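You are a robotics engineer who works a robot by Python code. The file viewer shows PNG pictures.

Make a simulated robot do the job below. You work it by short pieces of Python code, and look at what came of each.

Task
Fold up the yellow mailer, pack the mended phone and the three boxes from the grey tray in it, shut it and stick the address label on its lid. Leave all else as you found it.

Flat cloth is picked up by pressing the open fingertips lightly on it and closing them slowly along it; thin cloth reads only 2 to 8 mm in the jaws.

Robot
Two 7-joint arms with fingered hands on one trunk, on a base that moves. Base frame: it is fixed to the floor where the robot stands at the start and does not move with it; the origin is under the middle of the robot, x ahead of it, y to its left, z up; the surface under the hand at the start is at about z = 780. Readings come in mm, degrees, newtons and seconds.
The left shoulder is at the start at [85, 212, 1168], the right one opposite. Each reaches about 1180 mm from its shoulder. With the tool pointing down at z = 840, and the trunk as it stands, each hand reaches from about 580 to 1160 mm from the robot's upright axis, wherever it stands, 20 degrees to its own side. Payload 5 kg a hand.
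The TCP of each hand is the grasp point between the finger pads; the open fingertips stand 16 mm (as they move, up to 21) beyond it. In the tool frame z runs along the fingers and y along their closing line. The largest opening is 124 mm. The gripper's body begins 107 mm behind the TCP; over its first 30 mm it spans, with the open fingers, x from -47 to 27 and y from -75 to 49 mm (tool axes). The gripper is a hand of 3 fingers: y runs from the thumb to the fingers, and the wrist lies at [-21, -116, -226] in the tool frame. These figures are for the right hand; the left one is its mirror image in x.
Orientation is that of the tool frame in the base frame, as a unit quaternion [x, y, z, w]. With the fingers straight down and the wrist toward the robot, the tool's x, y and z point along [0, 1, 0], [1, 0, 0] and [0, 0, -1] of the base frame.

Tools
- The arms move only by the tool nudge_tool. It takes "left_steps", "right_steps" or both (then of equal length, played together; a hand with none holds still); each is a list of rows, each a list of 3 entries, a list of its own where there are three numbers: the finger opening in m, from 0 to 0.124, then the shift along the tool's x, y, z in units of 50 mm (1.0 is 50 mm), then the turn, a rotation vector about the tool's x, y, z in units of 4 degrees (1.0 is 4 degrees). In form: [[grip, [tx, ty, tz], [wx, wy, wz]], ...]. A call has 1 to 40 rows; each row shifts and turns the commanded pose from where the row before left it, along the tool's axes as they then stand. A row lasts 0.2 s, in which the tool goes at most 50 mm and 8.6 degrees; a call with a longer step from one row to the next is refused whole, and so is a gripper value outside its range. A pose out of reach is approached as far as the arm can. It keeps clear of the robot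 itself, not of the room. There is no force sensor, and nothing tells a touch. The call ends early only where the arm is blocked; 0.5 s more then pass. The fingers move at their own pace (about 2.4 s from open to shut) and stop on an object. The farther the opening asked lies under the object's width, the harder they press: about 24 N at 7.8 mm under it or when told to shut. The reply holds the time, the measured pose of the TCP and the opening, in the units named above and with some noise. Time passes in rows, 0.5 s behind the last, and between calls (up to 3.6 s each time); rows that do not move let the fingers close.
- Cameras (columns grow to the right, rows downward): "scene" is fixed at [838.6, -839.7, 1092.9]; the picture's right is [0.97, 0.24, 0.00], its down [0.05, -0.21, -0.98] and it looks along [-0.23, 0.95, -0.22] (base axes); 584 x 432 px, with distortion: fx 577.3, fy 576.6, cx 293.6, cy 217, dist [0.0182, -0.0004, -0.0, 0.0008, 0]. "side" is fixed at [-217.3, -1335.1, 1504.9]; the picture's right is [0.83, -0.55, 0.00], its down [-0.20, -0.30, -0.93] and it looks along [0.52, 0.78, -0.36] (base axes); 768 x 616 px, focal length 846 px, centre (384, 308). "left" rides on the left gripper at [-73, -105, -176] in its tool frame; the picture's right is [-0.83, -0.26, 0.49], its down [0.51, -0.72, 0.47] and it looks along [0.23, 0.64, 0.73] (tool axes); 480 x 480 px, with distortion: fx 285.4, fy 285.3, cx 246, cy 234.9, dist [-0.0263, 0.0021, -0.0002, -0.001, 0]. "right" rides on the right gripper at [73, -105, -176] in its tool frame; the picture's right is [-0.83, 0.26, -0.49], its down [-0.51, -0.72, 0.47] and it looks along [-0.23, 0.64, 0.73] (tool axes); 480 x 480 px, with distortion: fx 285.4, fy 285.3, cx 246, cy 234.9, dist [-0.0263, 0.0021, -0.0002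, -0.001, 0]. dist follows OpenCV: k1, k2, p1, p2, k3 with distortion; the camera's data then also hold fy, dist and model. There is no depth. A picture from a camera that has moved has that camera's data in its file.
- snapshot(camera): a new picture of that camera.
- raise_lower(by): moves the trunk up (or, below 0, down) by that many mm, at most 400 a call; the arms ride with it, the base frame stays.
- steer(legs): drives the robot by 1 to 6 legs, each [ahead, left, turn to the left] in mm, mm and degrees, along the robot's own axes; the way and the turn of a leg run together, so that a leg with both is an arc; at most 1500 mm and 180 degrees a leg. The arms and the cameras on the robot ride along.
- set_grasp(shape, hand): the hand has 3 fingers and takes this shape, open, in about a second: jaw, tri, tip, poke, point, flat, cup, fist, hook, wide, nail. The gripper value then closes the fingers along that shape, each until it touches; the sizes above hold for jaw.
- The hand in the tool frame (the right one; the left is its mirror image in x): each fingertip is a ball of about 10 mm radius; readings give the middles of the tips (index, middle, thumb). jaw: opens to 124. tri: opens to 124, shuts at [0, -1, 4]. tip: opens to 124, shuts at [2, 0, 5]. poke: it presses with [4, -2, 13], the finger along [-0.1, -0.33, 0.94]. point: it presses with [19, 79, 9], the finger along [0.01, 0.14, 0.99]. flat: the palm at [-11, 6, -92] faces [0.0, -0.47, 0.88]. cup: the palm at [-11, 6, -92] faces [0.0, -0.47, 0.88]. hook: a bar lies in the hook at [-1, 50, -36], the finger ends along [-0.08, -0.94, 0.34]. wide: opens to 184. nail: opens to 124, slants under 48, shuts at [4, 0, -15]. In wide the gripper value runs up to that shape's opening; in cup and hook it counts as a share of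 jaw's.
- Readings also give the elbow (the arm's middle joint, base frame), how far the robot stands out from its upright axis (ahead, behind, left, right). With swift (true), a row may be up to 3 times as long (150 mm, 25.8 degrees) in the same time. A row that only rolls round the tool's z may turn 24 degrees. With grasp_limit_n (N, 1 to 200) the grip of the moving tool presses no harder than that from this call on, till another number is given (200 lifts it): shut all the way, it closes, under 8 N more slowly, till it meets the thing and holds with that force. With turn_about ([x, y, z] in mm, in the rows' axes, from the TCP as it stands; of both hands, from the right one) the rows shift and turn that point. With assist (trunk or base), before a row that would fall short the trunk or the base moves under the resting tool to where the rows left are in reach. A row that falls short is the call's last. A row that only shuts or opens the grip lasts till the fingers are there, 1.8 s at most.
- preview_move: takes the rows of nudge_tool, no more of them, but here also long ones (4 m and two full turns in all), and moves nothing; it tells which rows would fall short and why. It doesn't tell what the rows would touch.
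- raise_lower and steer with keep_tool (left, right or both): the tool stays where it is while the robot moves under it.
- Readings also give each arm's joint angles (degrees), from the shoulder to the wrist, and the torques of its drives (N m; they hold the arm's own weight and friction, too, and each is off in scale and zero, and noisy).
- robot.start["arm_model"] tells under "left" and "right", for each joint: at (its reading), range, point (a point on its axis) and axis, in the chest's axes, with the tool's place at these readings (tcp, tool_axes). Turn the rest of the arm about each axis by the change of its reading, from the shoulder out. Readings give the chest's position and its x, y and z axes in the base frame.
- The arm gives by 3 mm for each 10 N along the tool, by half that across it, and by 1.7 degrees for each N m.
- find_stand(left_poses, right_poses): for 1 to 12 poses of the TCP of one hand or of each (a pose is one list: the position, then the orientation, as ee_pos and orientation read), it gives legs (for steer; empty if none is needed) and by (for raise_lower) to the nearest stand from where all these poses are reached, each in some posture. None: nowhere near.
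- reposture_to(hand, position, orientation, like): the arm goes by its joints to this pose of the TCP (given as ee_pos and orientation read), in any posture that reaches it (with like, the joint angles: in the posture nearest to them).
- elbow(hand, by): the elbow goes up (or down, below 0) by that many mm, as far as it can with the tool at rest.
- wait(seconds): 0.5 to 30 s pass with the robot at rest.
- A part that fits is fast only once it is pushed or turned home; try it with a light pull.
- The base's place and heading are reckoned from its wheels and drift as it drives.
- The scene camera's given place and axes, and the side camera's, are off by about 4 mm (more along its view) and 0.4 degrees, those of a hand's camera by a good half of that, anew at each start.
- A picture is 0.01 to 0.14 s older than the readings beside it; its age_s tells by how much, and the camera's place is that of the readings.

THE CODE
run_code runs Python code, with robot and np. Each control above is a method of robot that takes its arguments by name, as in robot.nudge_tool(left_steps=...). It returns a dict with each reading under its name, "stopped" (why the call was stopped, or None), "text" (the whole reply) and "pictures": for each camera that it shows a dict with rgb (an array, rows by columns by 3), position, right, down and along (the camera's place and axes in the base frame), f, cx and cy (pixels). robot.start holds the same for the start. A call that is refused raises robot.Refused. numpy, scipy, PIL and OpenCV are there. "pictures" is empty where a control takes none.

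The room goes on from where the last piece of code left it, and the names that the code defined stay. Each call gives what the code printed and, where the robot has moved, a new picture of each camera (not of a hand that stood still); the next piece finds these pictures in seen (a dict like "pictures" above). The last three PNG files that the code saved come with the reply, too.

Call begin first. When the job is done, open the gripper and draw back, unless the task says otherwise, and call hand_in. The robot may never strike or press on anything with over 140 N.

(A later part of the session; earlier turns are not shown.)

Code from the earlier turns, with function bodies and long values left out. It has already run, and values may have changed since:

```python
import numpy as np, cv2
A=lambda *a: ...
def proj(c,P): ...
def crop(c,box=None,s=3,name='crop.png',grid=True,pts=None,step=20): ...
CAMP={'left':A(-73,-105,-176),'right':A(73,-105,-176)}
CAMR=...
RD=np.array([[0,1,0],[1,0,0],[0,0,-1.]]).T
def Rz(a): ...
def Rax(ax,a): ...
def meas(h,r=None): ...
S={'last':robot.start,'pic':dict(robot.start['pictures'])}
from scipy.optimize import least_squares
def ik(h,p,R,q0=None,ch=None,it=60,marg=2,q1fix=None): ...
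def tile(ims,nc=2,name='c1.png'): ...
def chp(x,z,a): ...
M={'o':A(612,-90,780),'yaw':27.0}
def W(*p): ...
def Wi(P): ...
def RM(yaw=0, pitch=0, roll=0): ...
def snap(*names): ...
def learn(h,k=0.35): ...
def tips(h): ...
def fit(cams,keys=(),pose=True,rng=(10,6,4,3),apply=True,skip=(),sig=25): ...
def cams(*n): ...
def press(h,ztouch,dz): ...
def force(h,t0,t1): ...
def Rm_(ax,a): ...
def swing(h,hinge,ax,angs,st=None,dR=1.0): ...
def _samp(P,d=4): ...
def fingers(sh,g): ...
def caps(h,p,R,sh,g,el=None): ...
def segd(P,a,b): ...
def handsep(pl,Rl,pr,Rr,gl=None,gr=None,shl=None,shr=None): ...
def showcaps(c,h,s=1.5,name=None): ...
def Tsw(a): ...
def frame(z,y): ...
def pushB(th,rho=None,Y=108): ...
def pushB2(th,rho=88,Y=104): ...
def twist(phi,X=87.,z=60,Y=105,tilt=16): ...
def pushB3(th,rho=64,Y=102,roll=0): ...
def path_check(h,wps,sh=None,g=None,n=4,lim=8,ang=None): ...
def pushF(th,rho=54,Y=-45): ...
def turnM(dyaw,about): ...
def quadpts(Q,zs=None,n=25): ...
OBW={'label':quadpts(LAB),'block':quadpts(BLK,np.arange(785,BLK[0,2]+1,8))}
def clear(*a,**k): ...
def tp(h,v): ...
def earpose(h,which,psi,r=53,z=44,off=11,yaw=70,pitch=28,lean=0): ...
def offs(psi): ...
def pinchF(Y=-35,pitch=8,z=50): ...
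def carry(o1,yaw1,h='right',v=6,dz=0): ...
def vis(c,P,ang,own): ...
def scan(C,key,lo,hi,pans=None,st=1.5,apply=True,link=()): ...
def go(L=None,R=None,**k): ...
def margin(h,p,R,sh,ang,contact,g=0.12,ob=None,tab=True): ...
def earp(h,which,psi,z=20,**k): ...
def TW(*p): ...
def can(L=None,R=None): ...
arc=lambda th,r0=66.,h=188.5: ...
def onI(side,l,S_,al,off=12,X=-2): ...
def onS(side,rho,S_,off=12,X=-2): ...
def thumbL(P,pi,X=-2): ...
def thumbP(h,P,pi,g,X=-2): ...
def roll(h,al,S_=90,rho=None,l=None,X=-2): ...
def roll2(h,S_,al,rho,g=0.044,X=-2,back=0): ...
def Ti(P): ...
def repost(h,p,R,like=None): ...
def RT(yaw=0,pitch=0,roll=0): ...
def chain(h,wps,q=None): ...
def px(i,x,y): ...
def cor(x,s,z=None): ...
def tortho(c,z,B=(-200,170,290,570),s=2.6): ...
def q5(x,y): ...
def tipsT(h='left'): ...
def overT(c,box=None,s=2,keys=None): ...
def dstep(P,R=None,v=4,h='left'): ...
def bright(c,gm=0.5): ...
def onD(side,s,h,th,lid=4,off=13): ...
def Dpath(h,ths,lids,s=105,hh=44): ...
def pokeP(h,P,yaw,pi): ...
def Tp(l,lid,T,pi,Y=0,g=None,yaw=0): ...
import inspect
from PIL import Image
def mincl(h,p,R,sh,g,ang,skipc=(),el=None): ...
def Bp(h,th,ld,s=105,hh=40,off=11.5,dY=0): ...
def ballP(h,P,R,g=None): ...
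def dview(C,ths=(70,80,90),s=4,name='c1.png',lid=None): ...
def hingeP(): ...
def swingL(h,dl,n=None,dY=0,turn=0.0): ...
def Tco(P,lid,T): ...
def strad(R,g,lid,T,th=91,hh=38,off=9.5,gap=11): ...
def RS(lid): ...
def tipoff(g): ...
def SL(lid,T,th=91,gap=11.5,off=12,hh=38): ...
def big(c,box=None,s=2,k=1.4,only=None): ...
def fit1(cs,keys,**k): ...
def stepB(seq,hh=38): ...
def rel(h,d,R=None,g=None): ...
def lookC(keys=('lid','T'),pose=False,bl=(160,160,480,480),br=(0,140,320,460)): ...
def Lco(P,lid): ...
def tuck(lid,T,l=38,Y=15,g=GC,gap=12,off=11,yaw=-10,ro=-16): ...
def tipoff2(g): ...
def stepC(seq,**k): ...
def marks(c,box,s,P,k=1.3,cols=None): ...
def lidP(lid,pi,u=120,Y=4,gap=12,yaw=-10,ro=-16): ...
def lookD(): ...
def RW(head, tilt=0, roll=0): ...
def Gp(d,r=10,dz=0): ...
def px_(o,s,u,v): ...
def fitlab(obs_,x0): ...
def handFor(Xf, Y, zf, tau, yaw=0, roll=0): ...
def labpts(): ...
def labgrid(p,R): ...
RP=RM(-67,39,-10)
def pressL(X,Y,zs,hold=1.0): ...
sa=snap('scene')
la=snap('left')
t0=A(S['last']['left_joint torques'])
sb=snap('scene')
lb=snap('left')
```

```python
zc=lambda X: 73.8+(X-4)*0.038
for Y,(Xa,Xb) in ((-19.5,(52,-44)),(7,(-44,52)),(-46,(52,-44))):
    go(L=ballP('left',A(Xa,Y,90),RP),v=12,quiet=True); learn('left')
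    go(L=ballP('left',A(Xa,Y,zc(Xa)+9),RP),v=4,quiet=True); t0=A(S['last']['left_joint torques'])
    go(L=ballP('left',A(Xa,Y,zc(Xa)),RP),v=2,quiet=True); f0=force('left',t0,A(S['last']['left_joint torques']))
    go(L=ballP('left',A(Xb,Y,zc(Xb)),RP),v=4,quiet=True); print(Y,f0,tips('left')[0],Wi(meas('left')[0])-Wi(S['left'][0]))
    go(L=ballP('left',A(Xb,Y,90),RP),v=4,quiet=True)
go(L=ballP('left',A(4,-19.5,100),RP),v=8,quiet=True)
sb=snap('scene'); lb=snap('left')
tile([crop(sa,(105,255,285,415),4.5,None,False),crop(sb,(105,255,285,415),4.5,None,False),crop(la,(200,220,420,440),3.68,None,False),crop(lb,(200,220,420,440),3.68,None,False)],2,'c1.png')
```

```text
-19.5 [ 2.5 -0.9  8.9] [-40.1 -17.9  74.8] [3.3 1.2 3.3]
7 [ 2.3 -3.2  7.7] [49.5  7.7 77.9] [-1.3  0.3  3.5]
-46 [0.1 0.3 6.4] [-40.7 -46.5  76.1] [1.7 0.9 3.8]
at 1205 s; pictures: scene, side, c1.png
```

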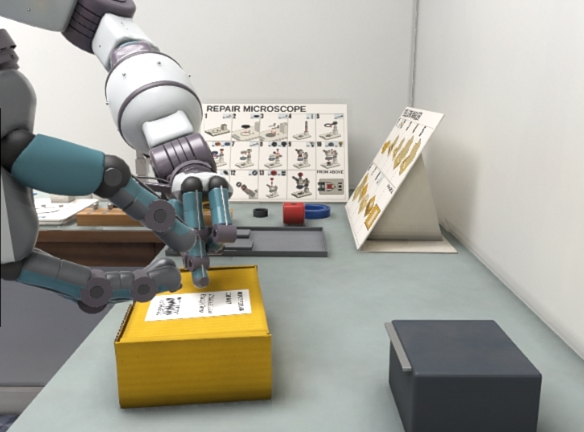

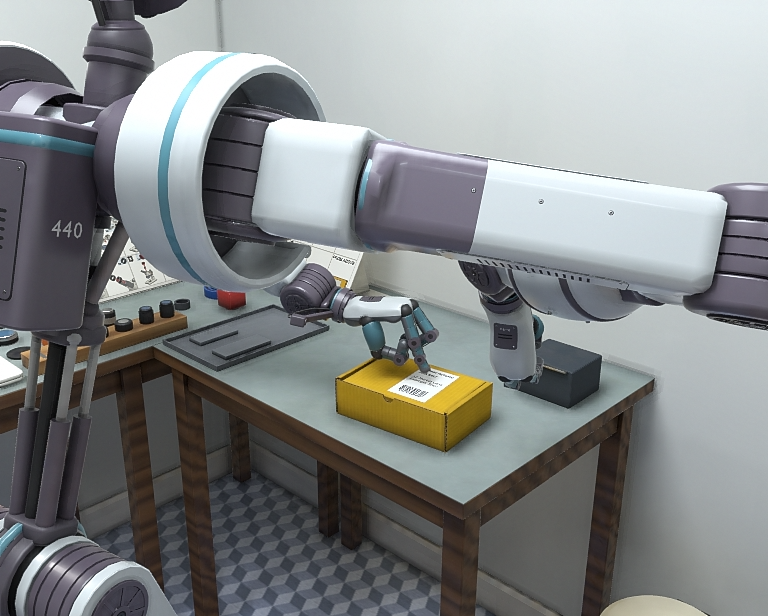

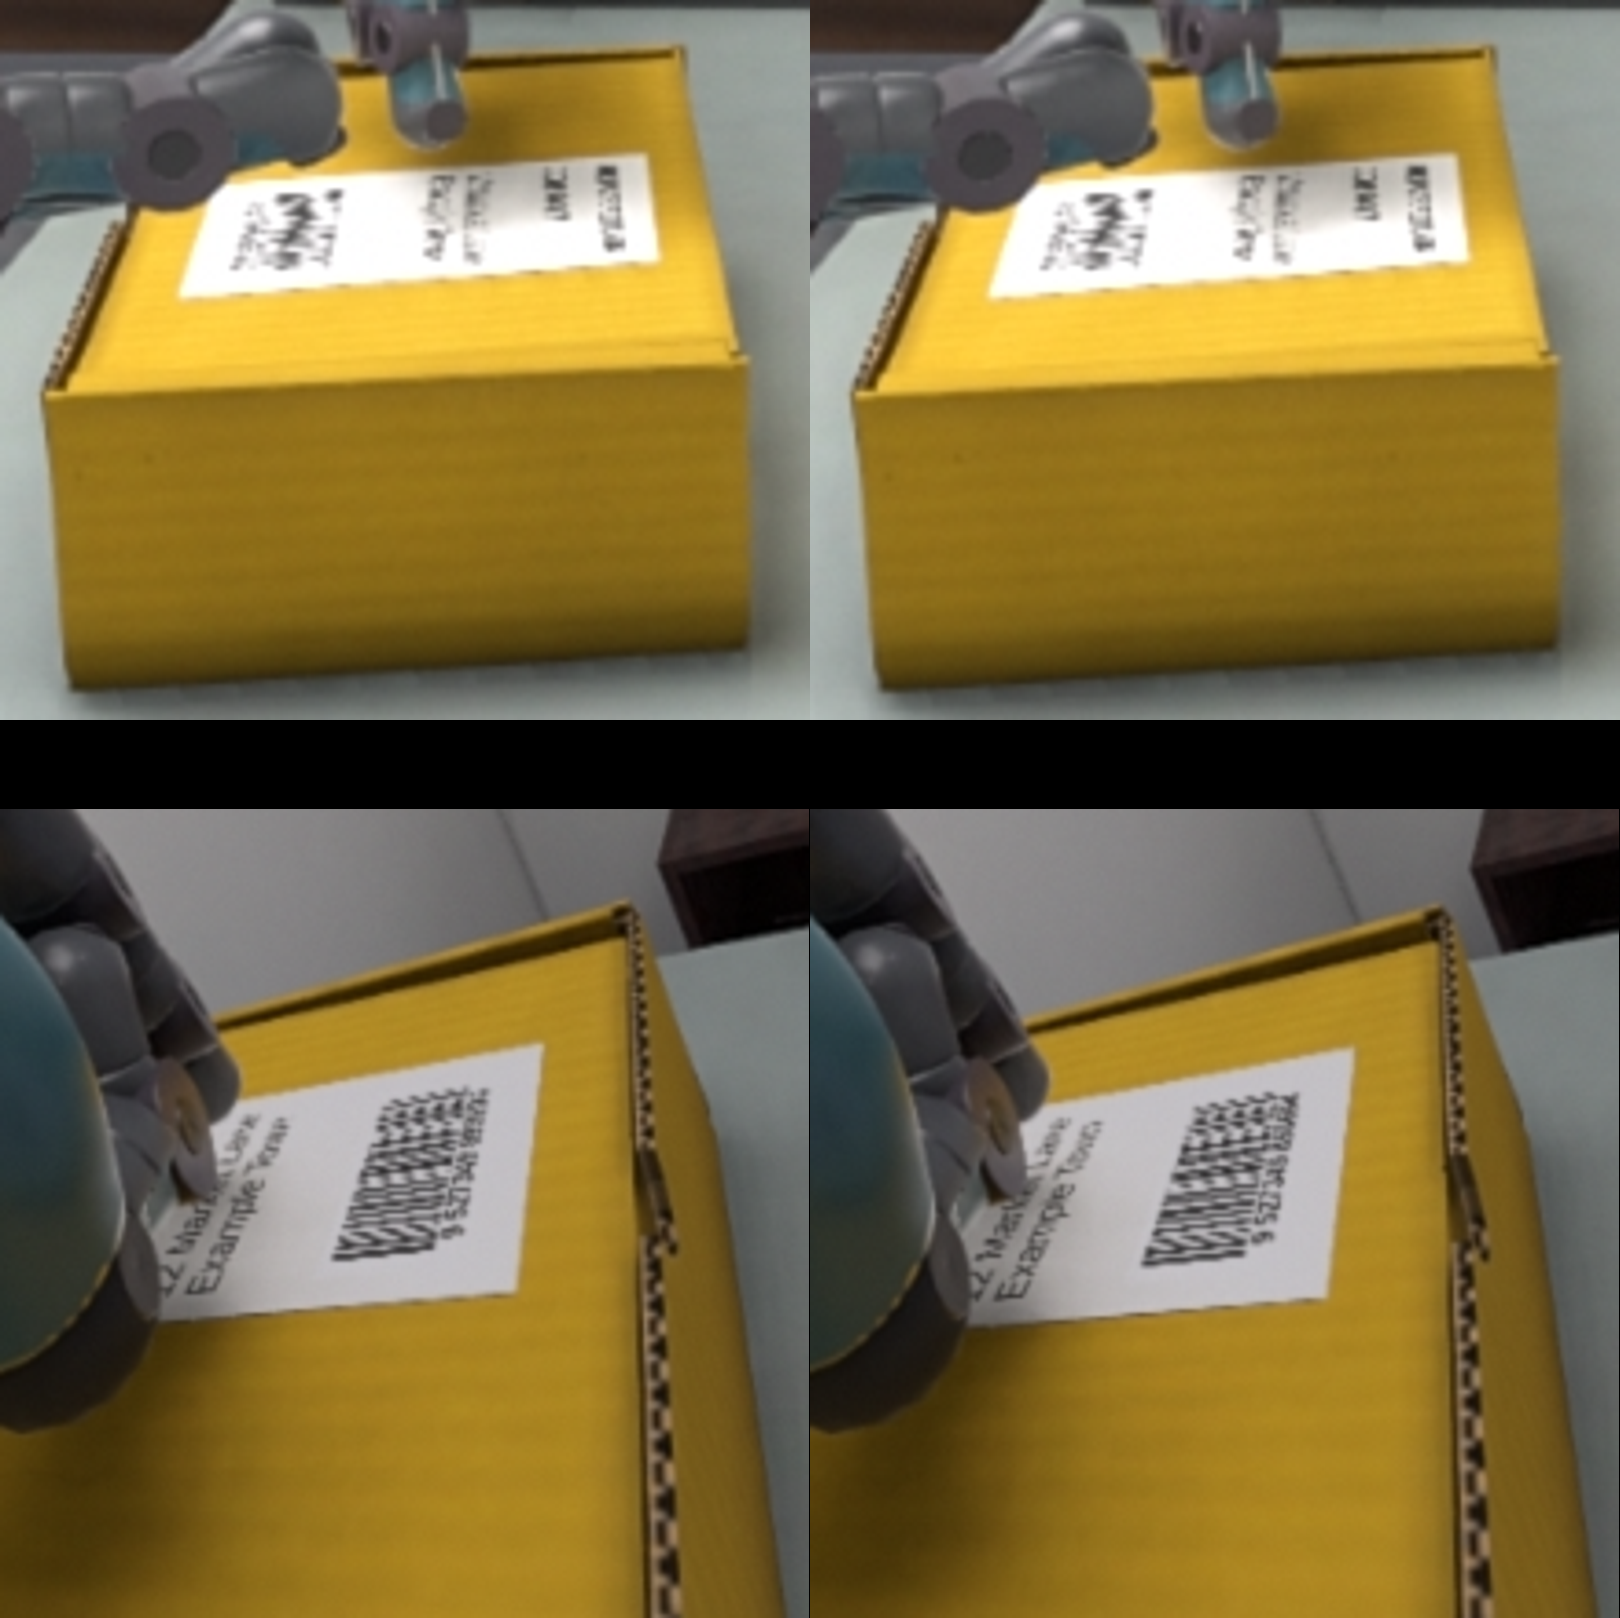

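```python
wl=[rel('left',(0,10,50)),(W(10,120,230),RM(-50,28,-7)),(W(0,210,280),RM(-35,20,-5))]
path_check('left',wl,lim=15)
if can(L=wl): go(L=wl,v=15,w=4)
C=cams(); sd=snap('side')
P_=robot.start['pictures']
def cr(rgb,box,s): return Image.fromarray(np.asarray(rgb).astype('uint8')).crop(box).resize((int((box[2]-box[0])*s),int((box[3]-box[1])*s)),Image.BICUBIC)
tile([cr(P_['scene']['rgb'],(0,90,584,432),1.4),cr(C[0]['rgb'],(0,90,584,432),1.4),cr(P_['side']['rgb'],(0,180,700,560),1.17),cr(sd['rgb'],(0,180,700,560),1.17)],2,'c1.png')
```

```text
left p [ -1.1 210.1 281. ] err [-1.1  0.1  1. ] rot [ 0.1 -0.1  0.1] g 0.0 tips [[-2.0, 205.0, 277.0], [-10.0, 237.0, 332.0], [-21.0, 220.0, 327.0]] elb [-389.  707.  492.] q [ 95.  64. -89. 129.  49. -33.  42.]
at 1209 s; pictures: scene, left, side, c1.png
```

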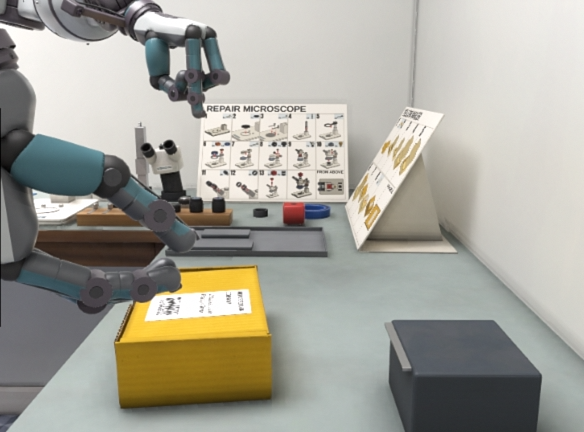

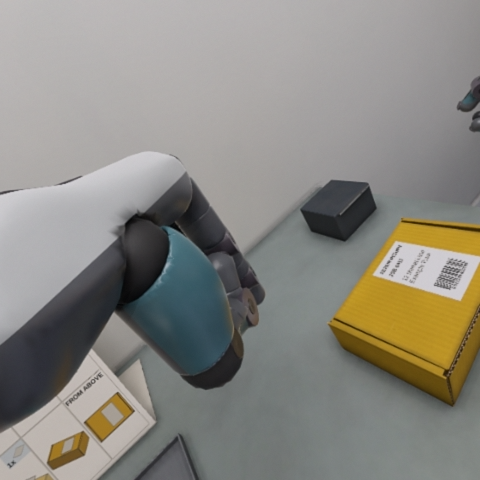

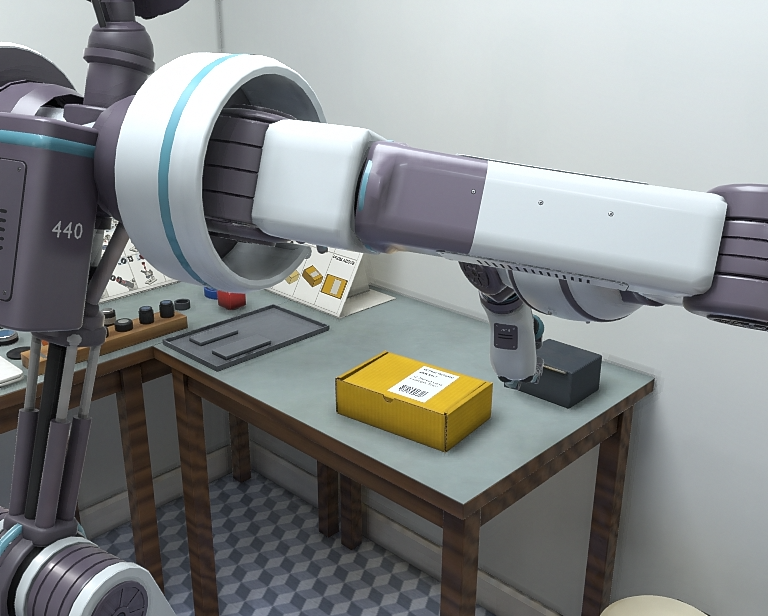

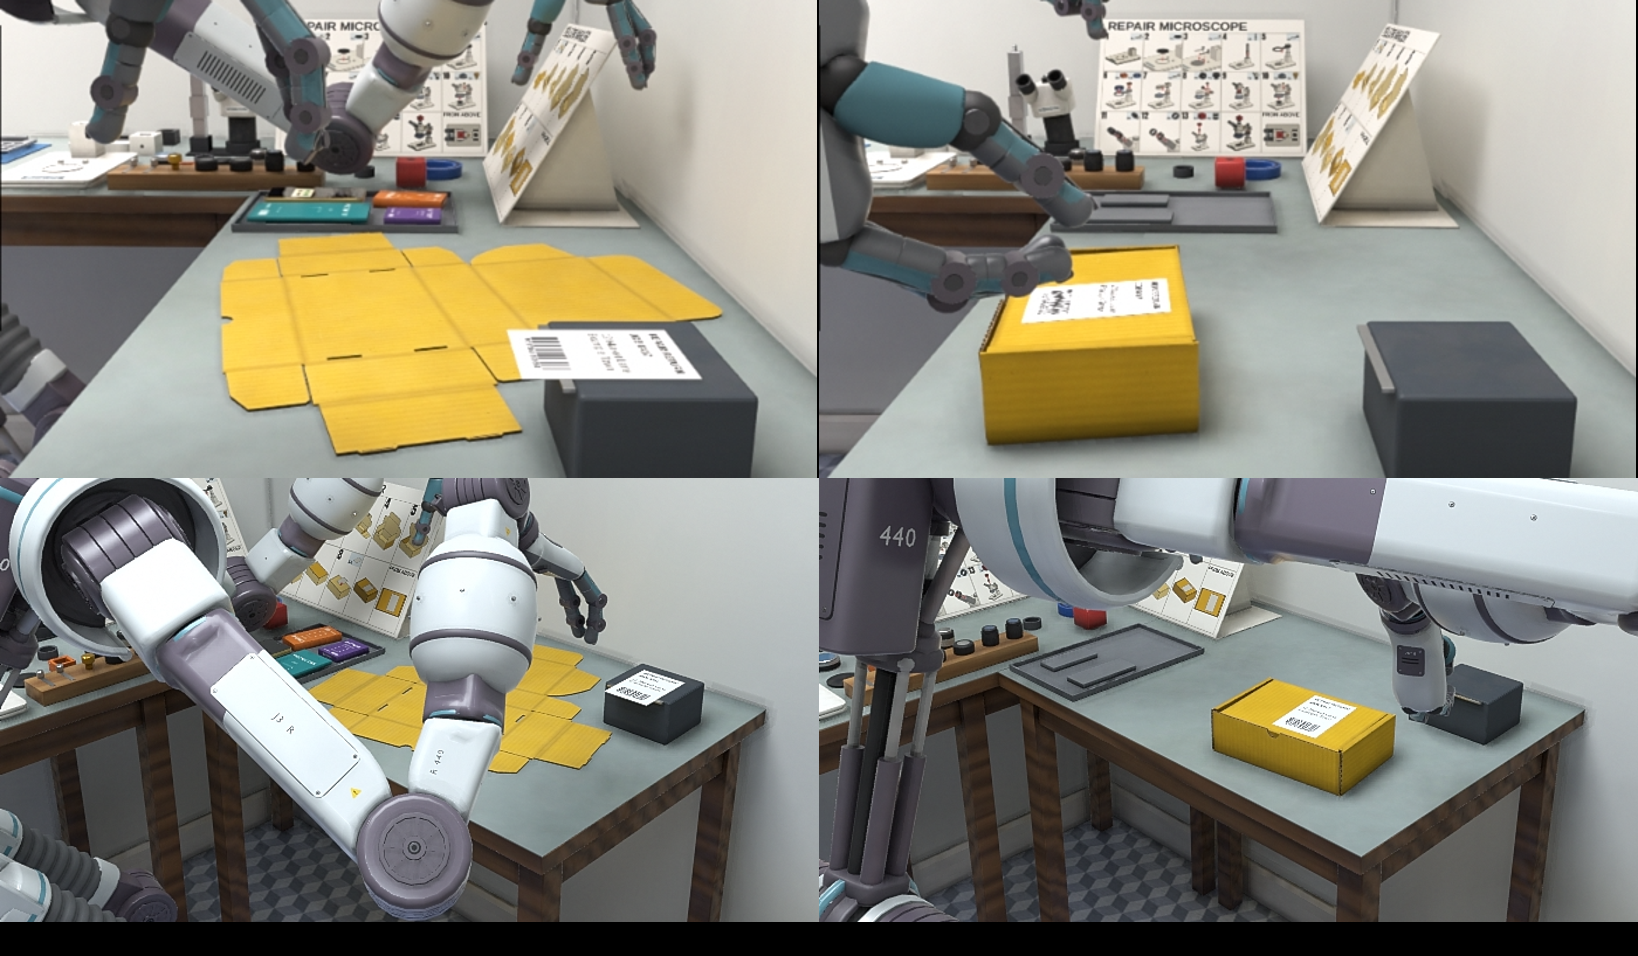

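```python
wr=[(W(40,-235,260),RW(M['yaw']+12,35)),(W(90,-230,330),RW(M['yaw']+5,45))]
path_check('right',wr,lim=15); chain('right',wr,A(S['last']['right_joint angles']))
if can(R=wr): go(R=wr,v=15,w=4)
sc_n=snap('scene')
olds=[(k,v) for k,v in globals().items() if isinstance(v,dict) and 'rgb' in v and getattr(v['rgb'],'shape',None)==(432,584,3)]
print([k for k,v in olds])
import glob
print(sorted(glob.glob('*'))[:80])
tile([cr(P_['scene']['rgb'],(115,115,215,225),6),cr(sc_n['rgb'],(115,115,215,225),6)]+[cr(v['rgb'],(115,115,215,225),6) for k,v in olds if k in('sc','sc1')],2,'c1.png')
```

```text
tcpT [  40. -319.  260.] q [  97.   78.  -87.  130.   70.  -74. -131.] 0 elb [ 468. -904. 1301.] wristT [ -78. -341.  485.]
 tcpT [  89. -307.  330.] q [ 105.   69.  -83.  117.   85.  -89. -130.] 0 elb [ 523. -844. 1317.] wristT [   9. -304.  572.]
right p [  91.1 -230.9  329.4] err [ 1.1 -0.9 -0.6] rot [ 0.1  0.  -0.1] g 9.9 tips [[85.0, -239.0, 316.0], [83.0, -217.0, 316.0], [105.0, -230.0, 337.0]] elb [-267. -559.  546.] q [ 108.   68.  -86.  117.   86.  -88. -130.]
['sc', 'c0', 'sc1', 'sb', 'sc_a', 'c_pressed', 'c_a', 'sa', 'sc_n']
['a.png', 'b.png', 'c.png', 'c1.png', 'c2.png', 'c3.png', 'lib.py', 'lib2.py', 'lib3.py', 'lib4.py', 'lib5.py', 'lib6.py', 'lib7.py', 'now.json', 'o1.png', 'o2.png', 'pics', 'printed.txt']
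at 1212 s; pictures: scene, right, side, c1.png
```

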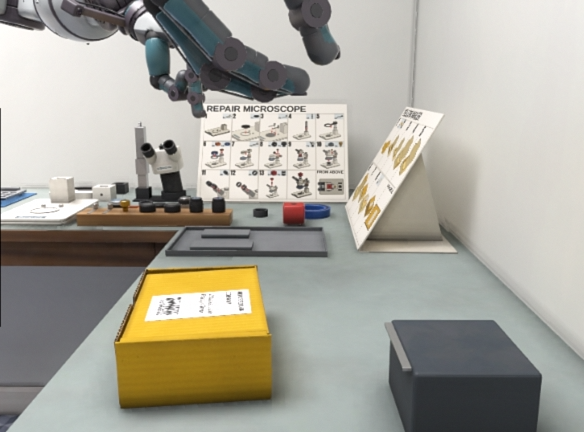

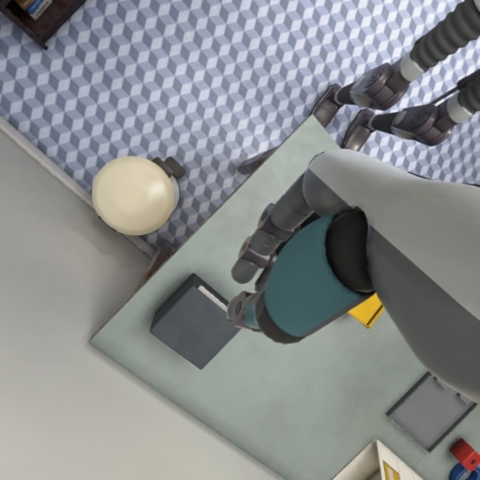

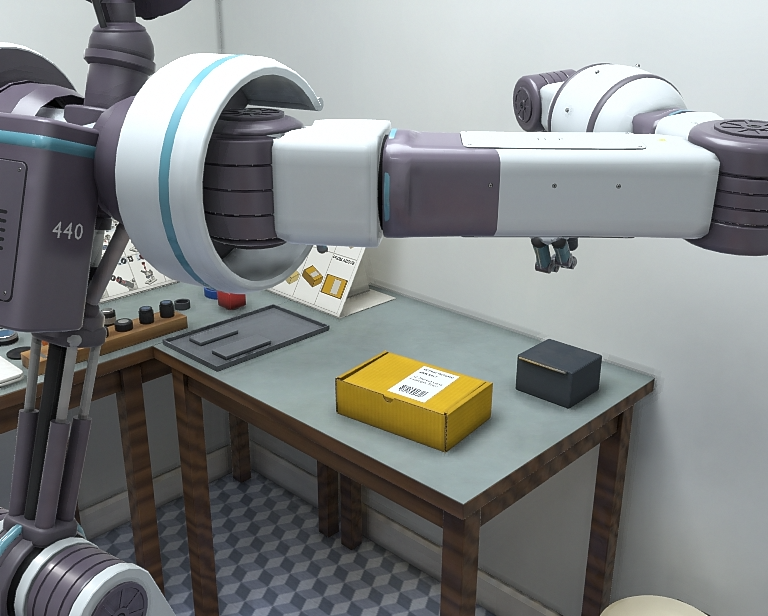

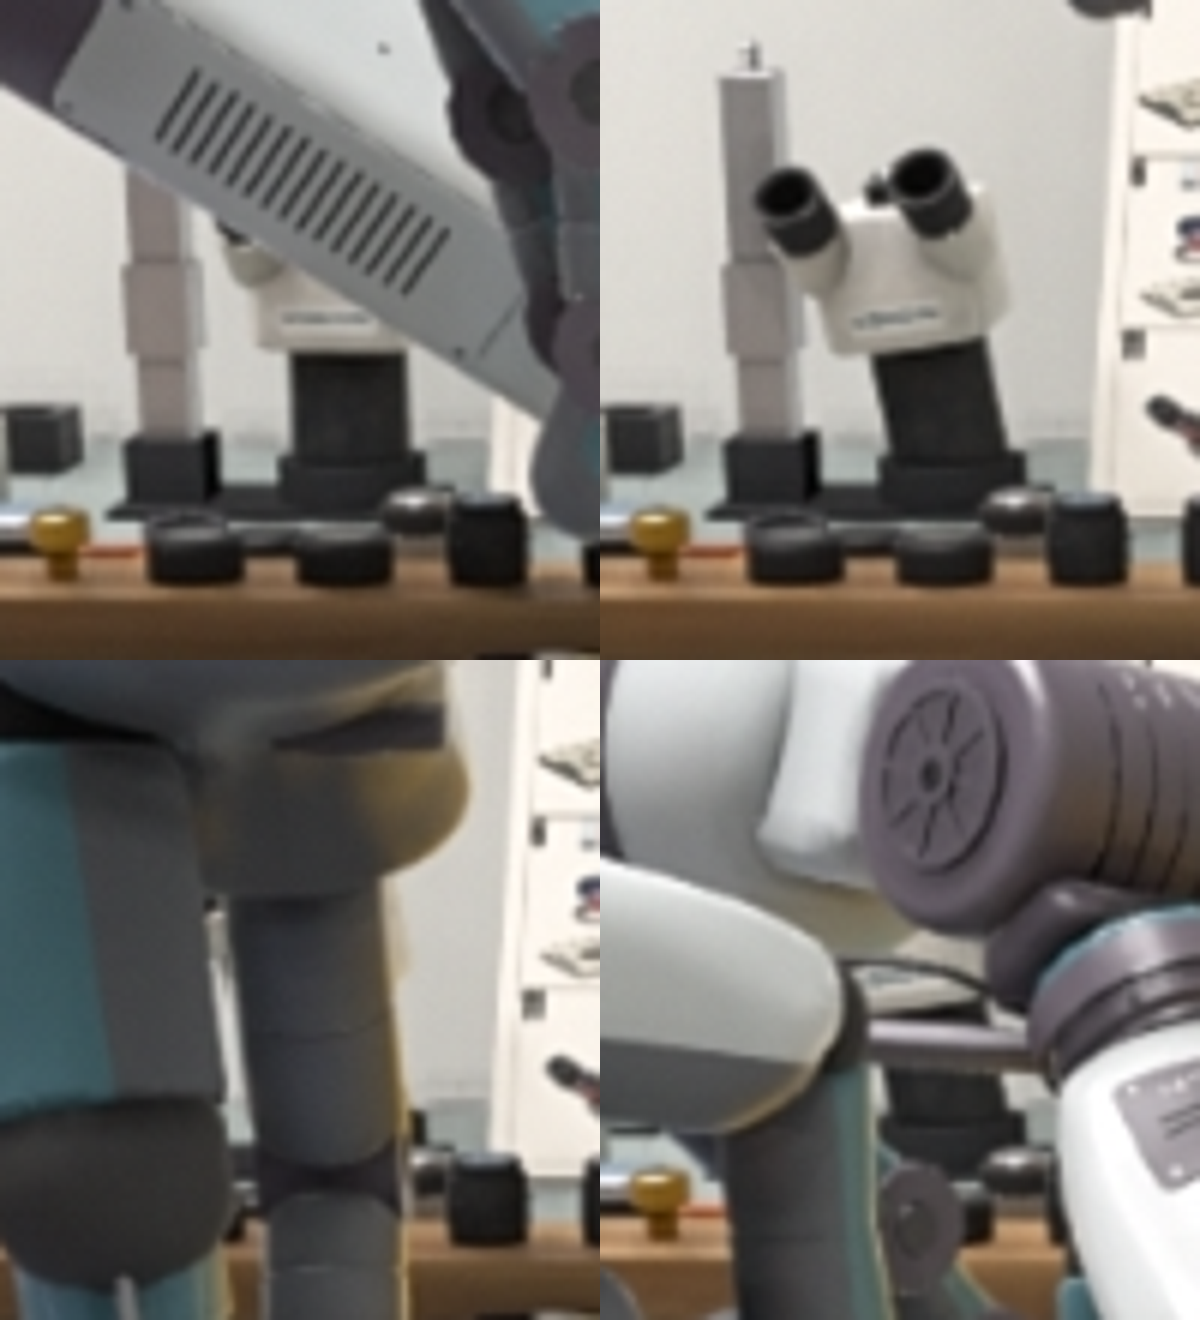

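```python
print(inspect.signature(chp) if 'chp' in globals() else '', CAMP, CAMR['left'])
def RH(head,pi=0,ro=0): return Rz(head)@RD@Rax([1,0,0],-pi)@Rax([0,1,0],ro)
def vcam(h,p,R):
    c=dict(C[1] if h=='left' else C[2]); p0,R0=meas(h); D=R@R0.T
    c['position']=p+D@(A(c['position'])-p0)
    for k in('right','down','along'): c[k]=D@A(c[k])
    return c
C=cams()
MH=A(136,603,890)
for p,hd,pi in (((120,330,1100),100,10),((100,380,1080),110,10),((200,400,1080),125,5),((60,400,1060),95,10)):
    R=RH(hd,pi); q,e,el=ik('left',A(p),R); print(p,hd,pi,proj(vcam('left',A(p),R),MH)[0].round(0),q.round(0),round(e),el.round(0))
print(S['last']['left_joint angles'],S['last']['left_elbow'],S['left'][0])
```

```text
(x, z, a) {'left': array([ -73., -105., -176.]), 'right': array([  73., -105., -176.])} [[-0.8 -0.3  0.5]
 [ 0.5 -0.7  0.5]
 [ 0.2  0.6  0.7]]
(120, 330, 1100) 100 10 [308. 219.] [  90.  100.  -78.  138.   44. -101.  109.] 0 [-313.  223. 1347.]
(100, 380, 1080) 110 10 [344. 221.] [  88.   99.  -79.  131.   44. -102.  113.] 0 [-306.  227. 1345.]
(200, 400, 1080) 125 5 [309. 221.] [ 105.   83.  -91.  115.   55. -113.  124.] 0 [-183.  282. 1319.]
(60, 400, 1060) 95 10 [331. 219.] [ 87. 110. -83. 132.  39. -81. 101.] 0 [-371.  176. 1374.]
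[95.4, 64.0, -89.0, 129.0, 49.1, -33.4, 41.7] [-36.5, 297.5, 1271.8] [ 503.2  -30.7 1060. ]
at 1212 s; pictures: none, as the robot has not moved
```

```python
wl=[(A(430,90,1100),RH(15,22,-3)),(A(300,250,1110),RH(55,22)),(A(130,370,1100),RH(98,22))]
chain('left',wl,A(S['last']['left_joint angles'])); path_check('left',wl,lim=40)
print(proj(vcam('left',*wl[-1]),MH))
if can(L=wl):
    go(L=wl,v=20,w=4)
    v1=snap('left'); print(S['last']['left_elbow'],S['last']['chest position'])
    uv=proj(v1,MH)[0]; print(uv)
    cr(np.clip(v1['rgb']*1.3,0,255),(200,120,480,400),3.5).save('c1.png')
```

```text
tcpT [-109.  249.  320.] q [ 90.  78. -80. 139.  30. -52.  69.] 0 elb [-149.  288. 1288.] wristT [-302.  273.  485.]
 tcpT [-202.  433.  330.] q [ 90.  90. -80. 142.  24. -79.  89.] 1 elb [-239.  262. 1318.] wristT [-358.  318.  496.]
 tcpT [-343.  587.  320.] q [  89.   98.  -82.  137.   29. -102.  108.] 0 elb [-298.  232. 1339.] wristT [-378.  396.  486.]
   left [-59. 447. 325.]  IKFAIL
   left [-75. 495. 327.]  IKFAIL
[[322.  270.3]]
left p [-209.1  716.   321.1] err [-1.1 -0.6  1.1] rot [-0.3 -0.3 -0.2] g 0.0 tips [[-204.0, 717.0, 317.0], [-227.0, 694.0, 373.0], [-207.0, 692.0, 366.0]] elb [-661.  742.  558.] q [  90.   98.  -83.  137.   28. -102.  109.]
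[-303.2, 233.6, 1337.9] [24.1, -377.9, 1333.7]
[322.3 269.6]
at 1219 s; pictures: scene, left, side, c1.png
```

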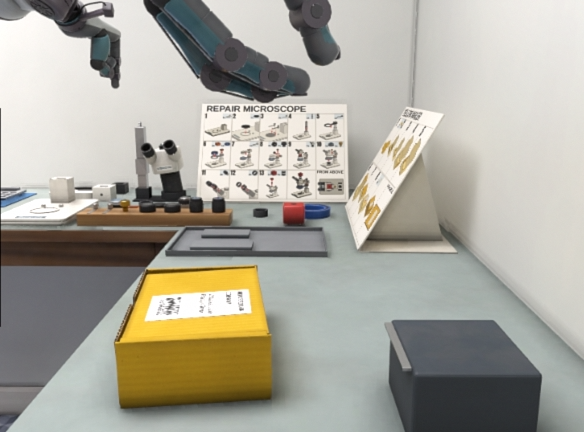

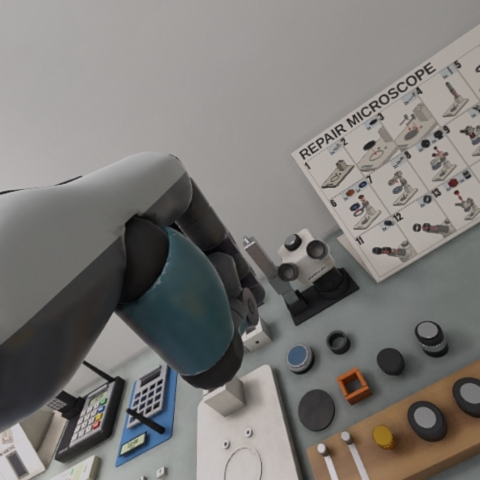

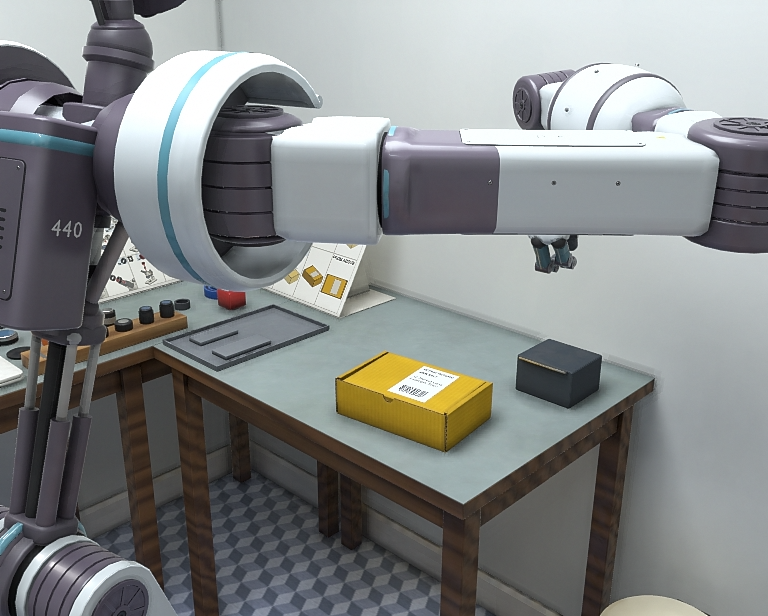

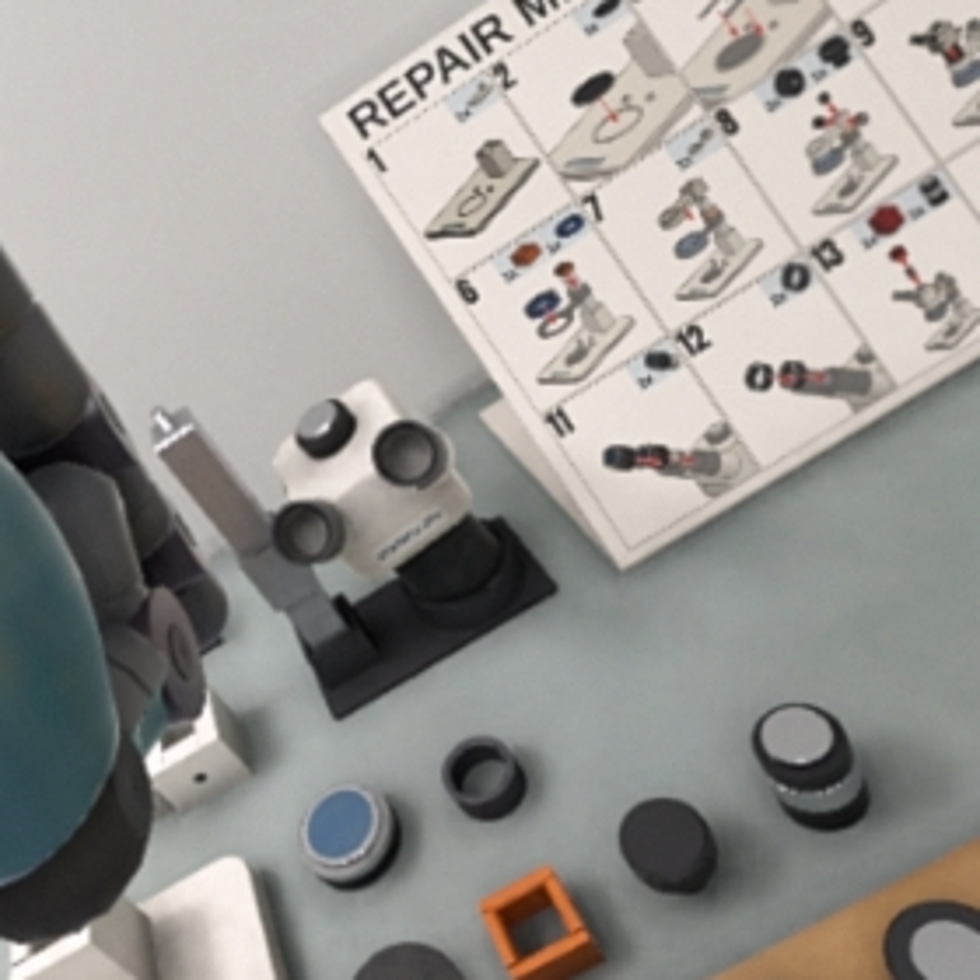

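```python
VP=[(A(140,500,1085),RH(103,14)),(A(235,520,1085),RH(125,14))]
for p,R in VP: print(proj(vcam('left',p,R),MH)[0].round(0))
chain('left',VP,A(S['last']['left_joint angles'])); path_check('left',VP,lim=40)
VV=[v1]
if can(L=VP):
    for w in VP:
        go(L=w,v=12,w=3,quiet=True); VV.append(snap('left'))
    ims=[]; VB=[]
    for v in VV:
        u=proj(v,MH)[0]; b=(int(u[0]-85),int(u[1]-70),int(u[0]+55),int(u[1]+70)); VB.append(b); ims.append(cr(np.clip(v['rgb']*1.4,0,255),b,5.8))
    print(VB); tile(ims,2,'c1.png')
```

```text
[-10000. -10000.]
[-10000. -10000.]
 tcpT [-305.  711.  305.] q [ 92.  94. -82. 115.  37. -90. 100.] 0 elb [-274.  246. 1332.] wristT [-324.  544.  496.]
 tcpT [-208.  711.  305.] q [  94.   74.  -80.   97.   40. -111.  111.] 0 elb [-122.  293. 1296.] wristT [-163.  548.  496.]
[(237, 199, 377, 339), (237, 236, 377, 376), (200, 240, 340, 380)]
at 1224 s; pictures: scene, left, side, c1.png
```

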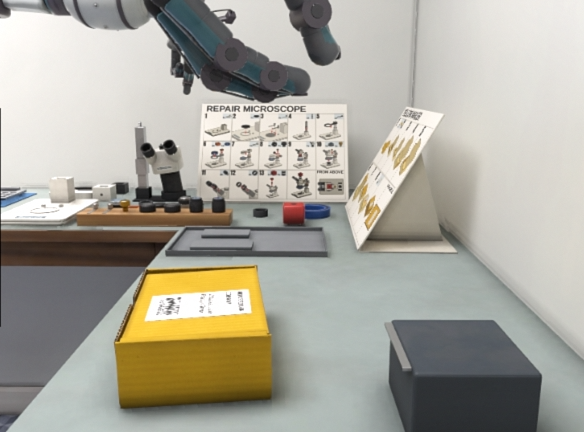

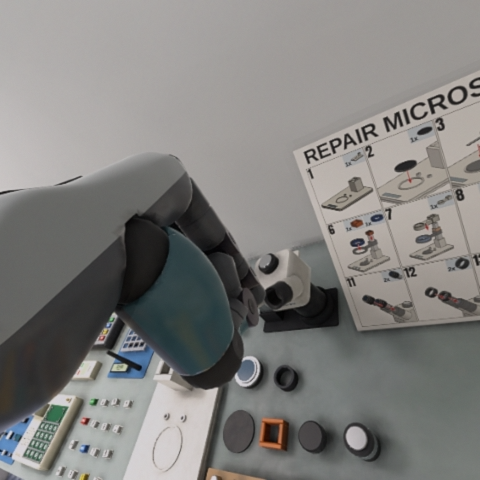

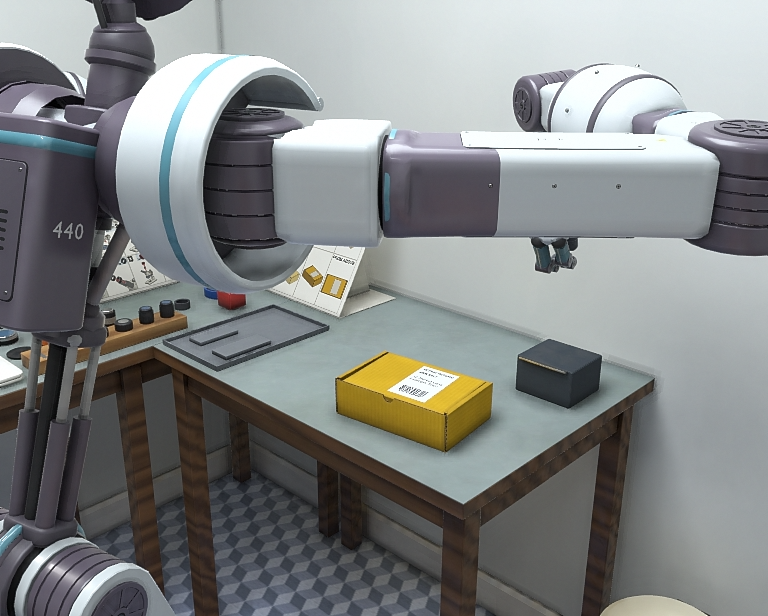

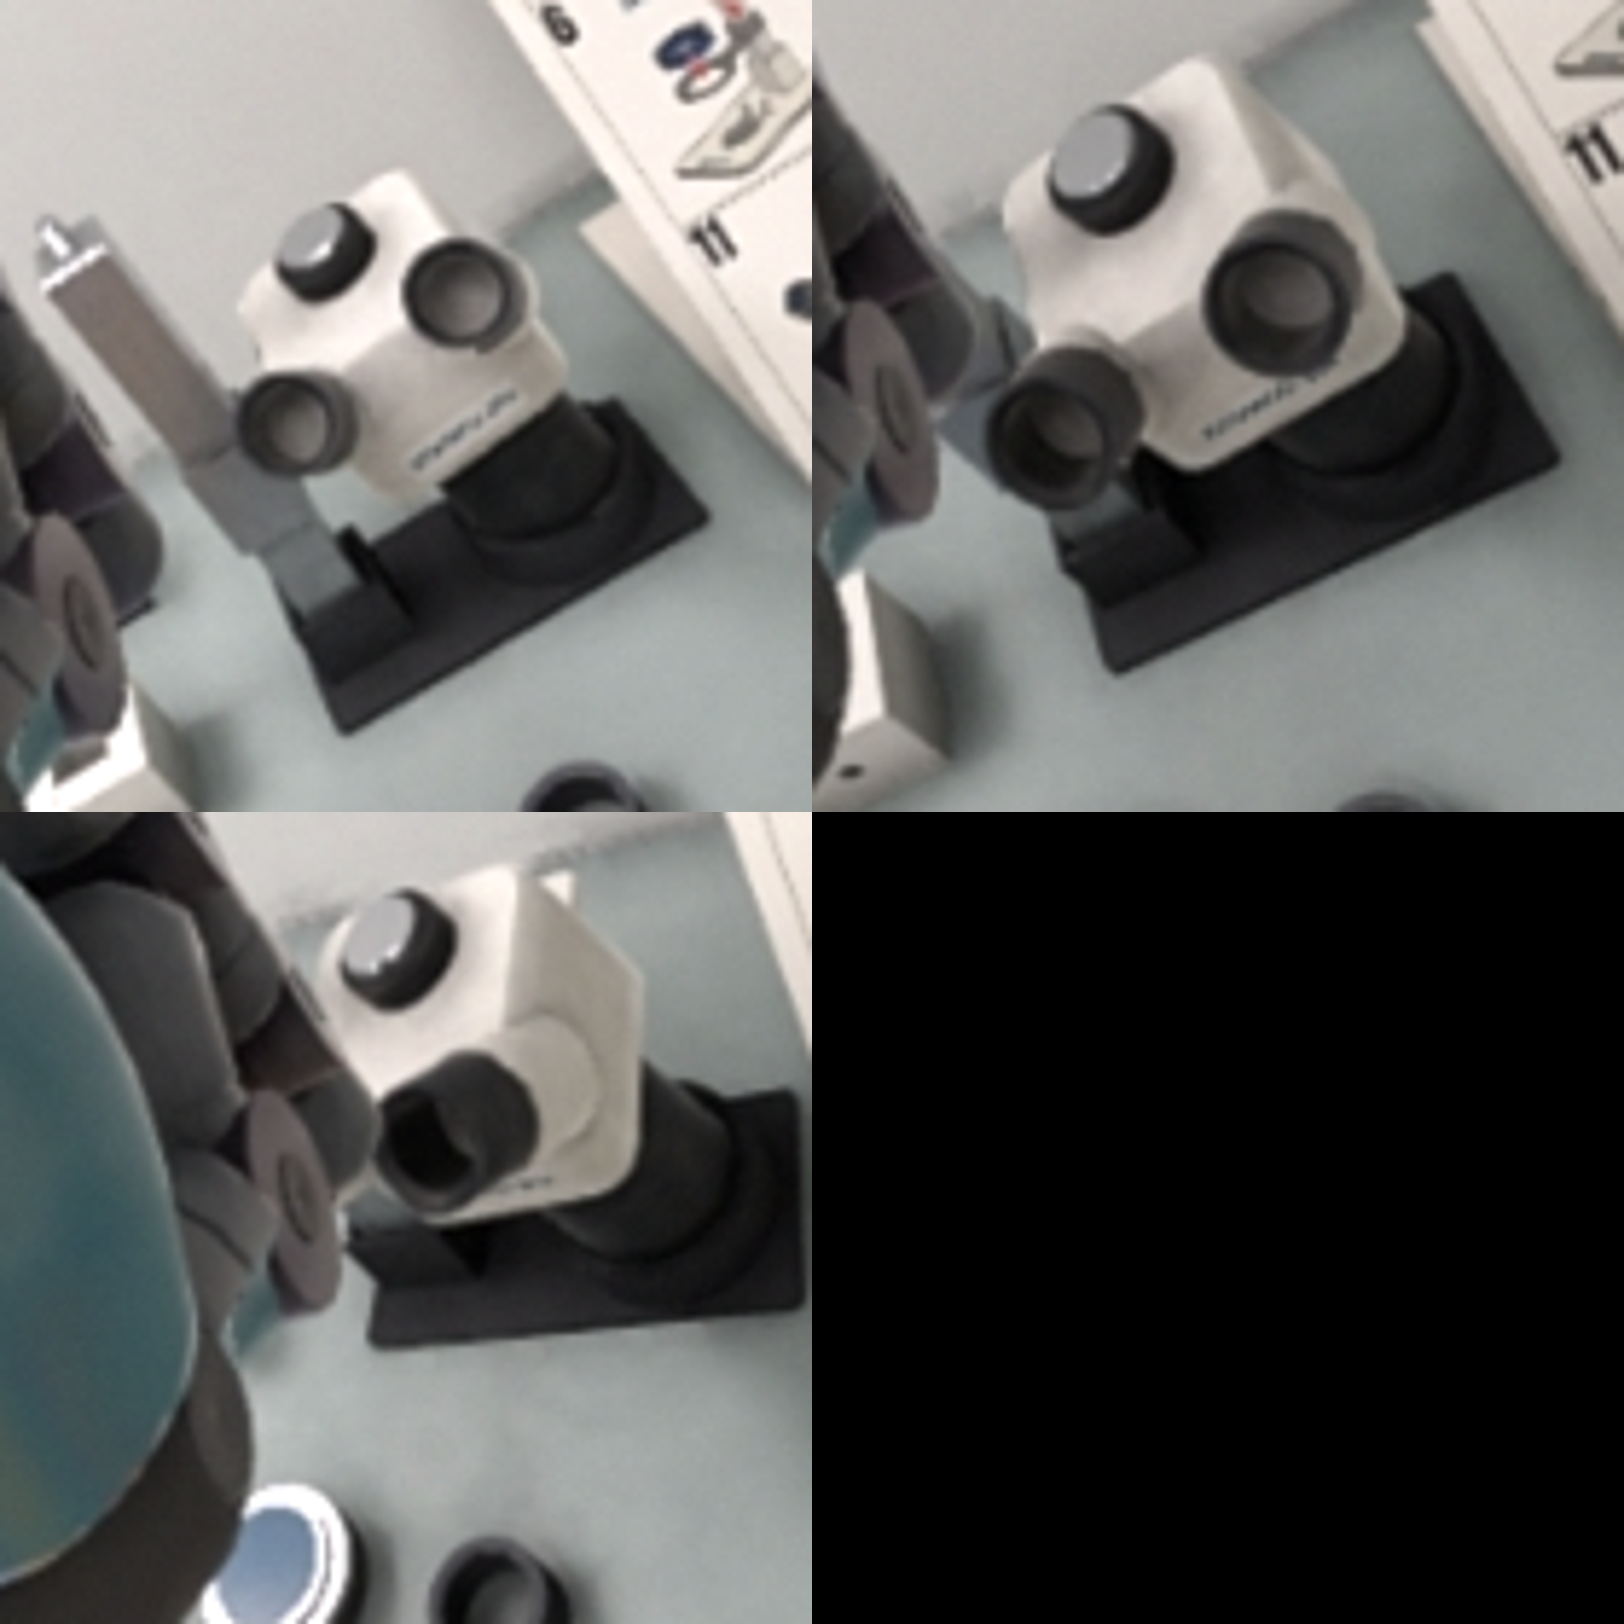

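```python
def tri2(obs):
    so=least_squares(lambda x: np.concatenate([proj(c,x)[0]-uv for c,uv in obs]),A(136,603,900.)); return so.x,np.abs(so.fun).max()
def o_(i,u,v): return (VV[i],px_(VB[i][:2],5.8,u,v))
scn=snap('scene')
F_={'knob':[o_(0,308,238),o_(1,280,158),o_(2,380,123)],'eyeR':[o_(0,457,293),o_(1,464,302),o_(2,428,333)],'eyeL':[o_(0,289,425),o_(1,236,443),(scn,A(145.8,146.5))],
'plFL':[o_(0,342,735),o_(1,303,673),o_(2,370,534)],'plFR':[o_(0,708,518),o_(1,747,460),o_(2,802,493)],'plBR':[o_(0,614,400),o_(1,638,272),o_(2,795,280)],
'topBR':[o_(0,398,170),o_(1,391,58),o_(2,512,54)],'botFL':[o_(0,400,505),o_(1,376,472),o_(2,432,412)],'botFR':[o_(0,568,382),o_(1,593,345),o_(2,632,373)],
'pin':[o_(0,45,222),(scn,A(139.7,122))],'cupF':[o_(0,572,545),o_(1,570,480),o_(2,640,462)]}
FP={}
for k,v in F_.items():
    FP[k],e=tri2(v); print(k,FP[k].round(0),round(e,1),proj(scn,FP[k])[0].round(1))
```

```text
knob [103. 662. 937.] 0.5 [163.6 142.9]
eyeR [147. 597. 942.] 0.4 [167.8 143.6]
eyeL [ 87. 584. 933.] 0.6 [145.2 146.7]
plFL [ 27. 605. 780.] 0.7 [131.7 200.4]
plFR [170. 639. 778.] 0.4 [184.8 201.2]
plBR [153. 712. 779.] 0.5 [189.7 196.2]
topBR [134. 688. 930.] 0.4 [178.  144.6]
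botFL [ 89. 617. 856.] 0.6 [153.1 173.6]
botFR [155. 630. 865.] 0.6 [177.2 170.6]
pin [ 38. 651. 993.] 0.4 [139.3 122.1]
cupF [124. 637. 793.] 0.6 [169.  195.5]
at 1224 s; pictures: none, as the robot has not moved
```

```python
shTL,e=tri2([(VV[0],A(291,152.5)),(VV[2],A(292,151)),(scn,A(202,104))]); print(shTL,e)
shBL,e=tri2([(VV[0],A(378,282)),(VV[2],A(357,331)),(scn,A(197,200))]); print(shBL,e)
xp=A(np.cos(np.radians(13.4)),np.sin(np.radians(13.4)),0); yp=A(-xp[1],xp[0],0); zp=A(0,0,1.)
CUP=A(124.8,666.8,0)
def boxpts(c,hx,hy,z0,z1,st=5):
    return np.array([c+xp*x+yp*y+zp*z for x in np.linspace(-hx,hx,max(2,int(2*hx/st)+1)) for y in np.linspace(-hy,hy,max(2,int(2*hy/st)+1)) for z in np.linspace(z0,z1,max(2,int((z1-z0)/st)+1))])
pin=FP['pin']*A(1,1,0)
OBW['column']=np.vstack([boxpts(pin,16,16,780,985),boxpts(pin,3,3,985,997)])
kn=FP['knob']
OBW['head']=np.array([kn+xp*x+yp*y+zp*(-13+x*0.147) for x in np.linspace(-35,35,15) for y in np.linspace(-40,25,14)]+[FP[k]+xp*14*np.cos(a)+(yp*.7+zp*.7)*14*np.sin(a) for k in('eyeL','eyeR') for a in np.linspace(0,6.28,20)])
OBW['msheet']=np.array([shBL+(shTL-shBL)*t+xp*x for t in np.linspace(0,1,40) for x in np.linspace(0,400,60)])
def pokeW(P,R): return (P-R@A(-4.6,1.2,3.6),R)
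def PK(dx,dz=0): return kn+xp*dx+zp*(1.5+dz)
for hd,pi,ro in ((103,25,15),(103,25,22),(95,30,20),(90,25,20),(110,30,15)):
    R=RH(hd,pi,ro); o=[]
    for dx in (-27,-2):
        w=pokeW(PK(dx),R); q,e,el=ik('left',w[0],w[1],A(S['last']['left_joint angles']))
        o+=[mincl('left',w[0],w[1],'poke',0,{},('ix2',),el),q.round(0),round(e),el.round(0)]
    print(hd,pi,ro,*o)
```

```text
[ 171.9  777.1 1044.1] 1.1664681851739545
[207.5 629.1 785.8] 1.1531544946084296
103 25 15 (np.float64(4.4022168280260665), 'md1-column') [ 85.  83. -92.  87.  24. -82.  99.] 0 [-197.  277. 1287.] (np.float64(9.980874516274287), 'th0-head') [ 85.  81. -92.  85.  24. -82.  98.] 0 [-176.  282. 1279.]
103 25 22 (np.float64(9.998914991943114), 'md1-column') [ 86.  80. -92.  84.  25. -87.  94.] 0 [-171.  283. 1278.] (np.float64(6.238319742680282), 'th0-head') [ 86.  77. -92.  81.  25. -88.  93.] 0 [-150.  287. 1271.]
95 30 20 (np.float64(6.685423230789532), 'md1-column') [ 84.  84. -94.  89.  16. -81.  99.] 0 [-200.  276. 1286.] (np.float64(5.690658372835305), 'th1-head') [ 85.  81. -94.  87.  16. -82.  98.] 0 [-180.  281. 1278.]
90 25 20 (np.float64(5.482467611813604), 'md1-column') [ 84.  86. -93.  90.  19. -75.  93.] 0 [-218.  270. 1295.] (np.float64(12.684570635225064), 'th1-head') [ 85.  83. -93.  88.  19. -75.  92.] 0 [-198.  277. 1287.]
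110 30 15 (np.float64(5.018023508732487), 'md1-column') [ 84.  80. -93.  84.  22. -90. 104.] 0 [-170.  283. 1275.] (np.float64(3.1304720443026035), 'th0-head') [ 85.  77. -92.  82.  22. -90. 103.] 0 [-149.  287. 1267.]
at 1224 s; pictures: none, as the robot has not moved
```

```python
for hd,pi,ro in ((103,12,24),(103,16,27),(110,12,24),(103,8,28),(95,15,28)):
    R=RH(hd,pi,ro); o=[]
    for dx,dz in ((-27,60),(-27,30),(-27,0),(-2,2)):
        w=pokeW(PK(dx+dz*0.5,dz),R); q,e,el=ik('left',w[0],w[1],A(S['last']['left_joint angles']))
        m=mincl('left',w[0],w[1],'poke',0,{},('ix2',),el); o+=['%.0f %s'%m]
    print(hd,pi,ro,*o,q.round(0),round(e),el.round(0))
```

```text
103 12 24 58 ix1-column 36 ix1-column 12 md1-column 21 th0-head [ 88.  77. -89.  75.  37. -85.  81.] 0 [-143.  289. 1275.]
103 16 27 59 ix1-column 37 ix1-column 14 md1-column 15 th0-head [ 88.  75. -90.  75.  33. -88.  82.] 0 [-132.  291. 1270.]
110 12 24 58 ix1-column 35 ix1-column 9 md1-column 21 th0-head [ 88.  74. -89.  71.  39. -90.  83.] 0 [-122.  292. 1269.]
103 8 28 59 ix1-column 37 ix1-column 15 md1-column 21 ix1-head [ 89.  75. -89.  71.  40. -87.  74.] 0 [-125.  292. 1272.]
95 15 28 59 ix1-column 37 ix1-column 14 md1-column 16 th0-head [ 88.  78. -91.  79.  31. -83.  78.] 0 [-153.  287. 1277.]
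at 1224 s; pictures: none, as the robot has not moved
```

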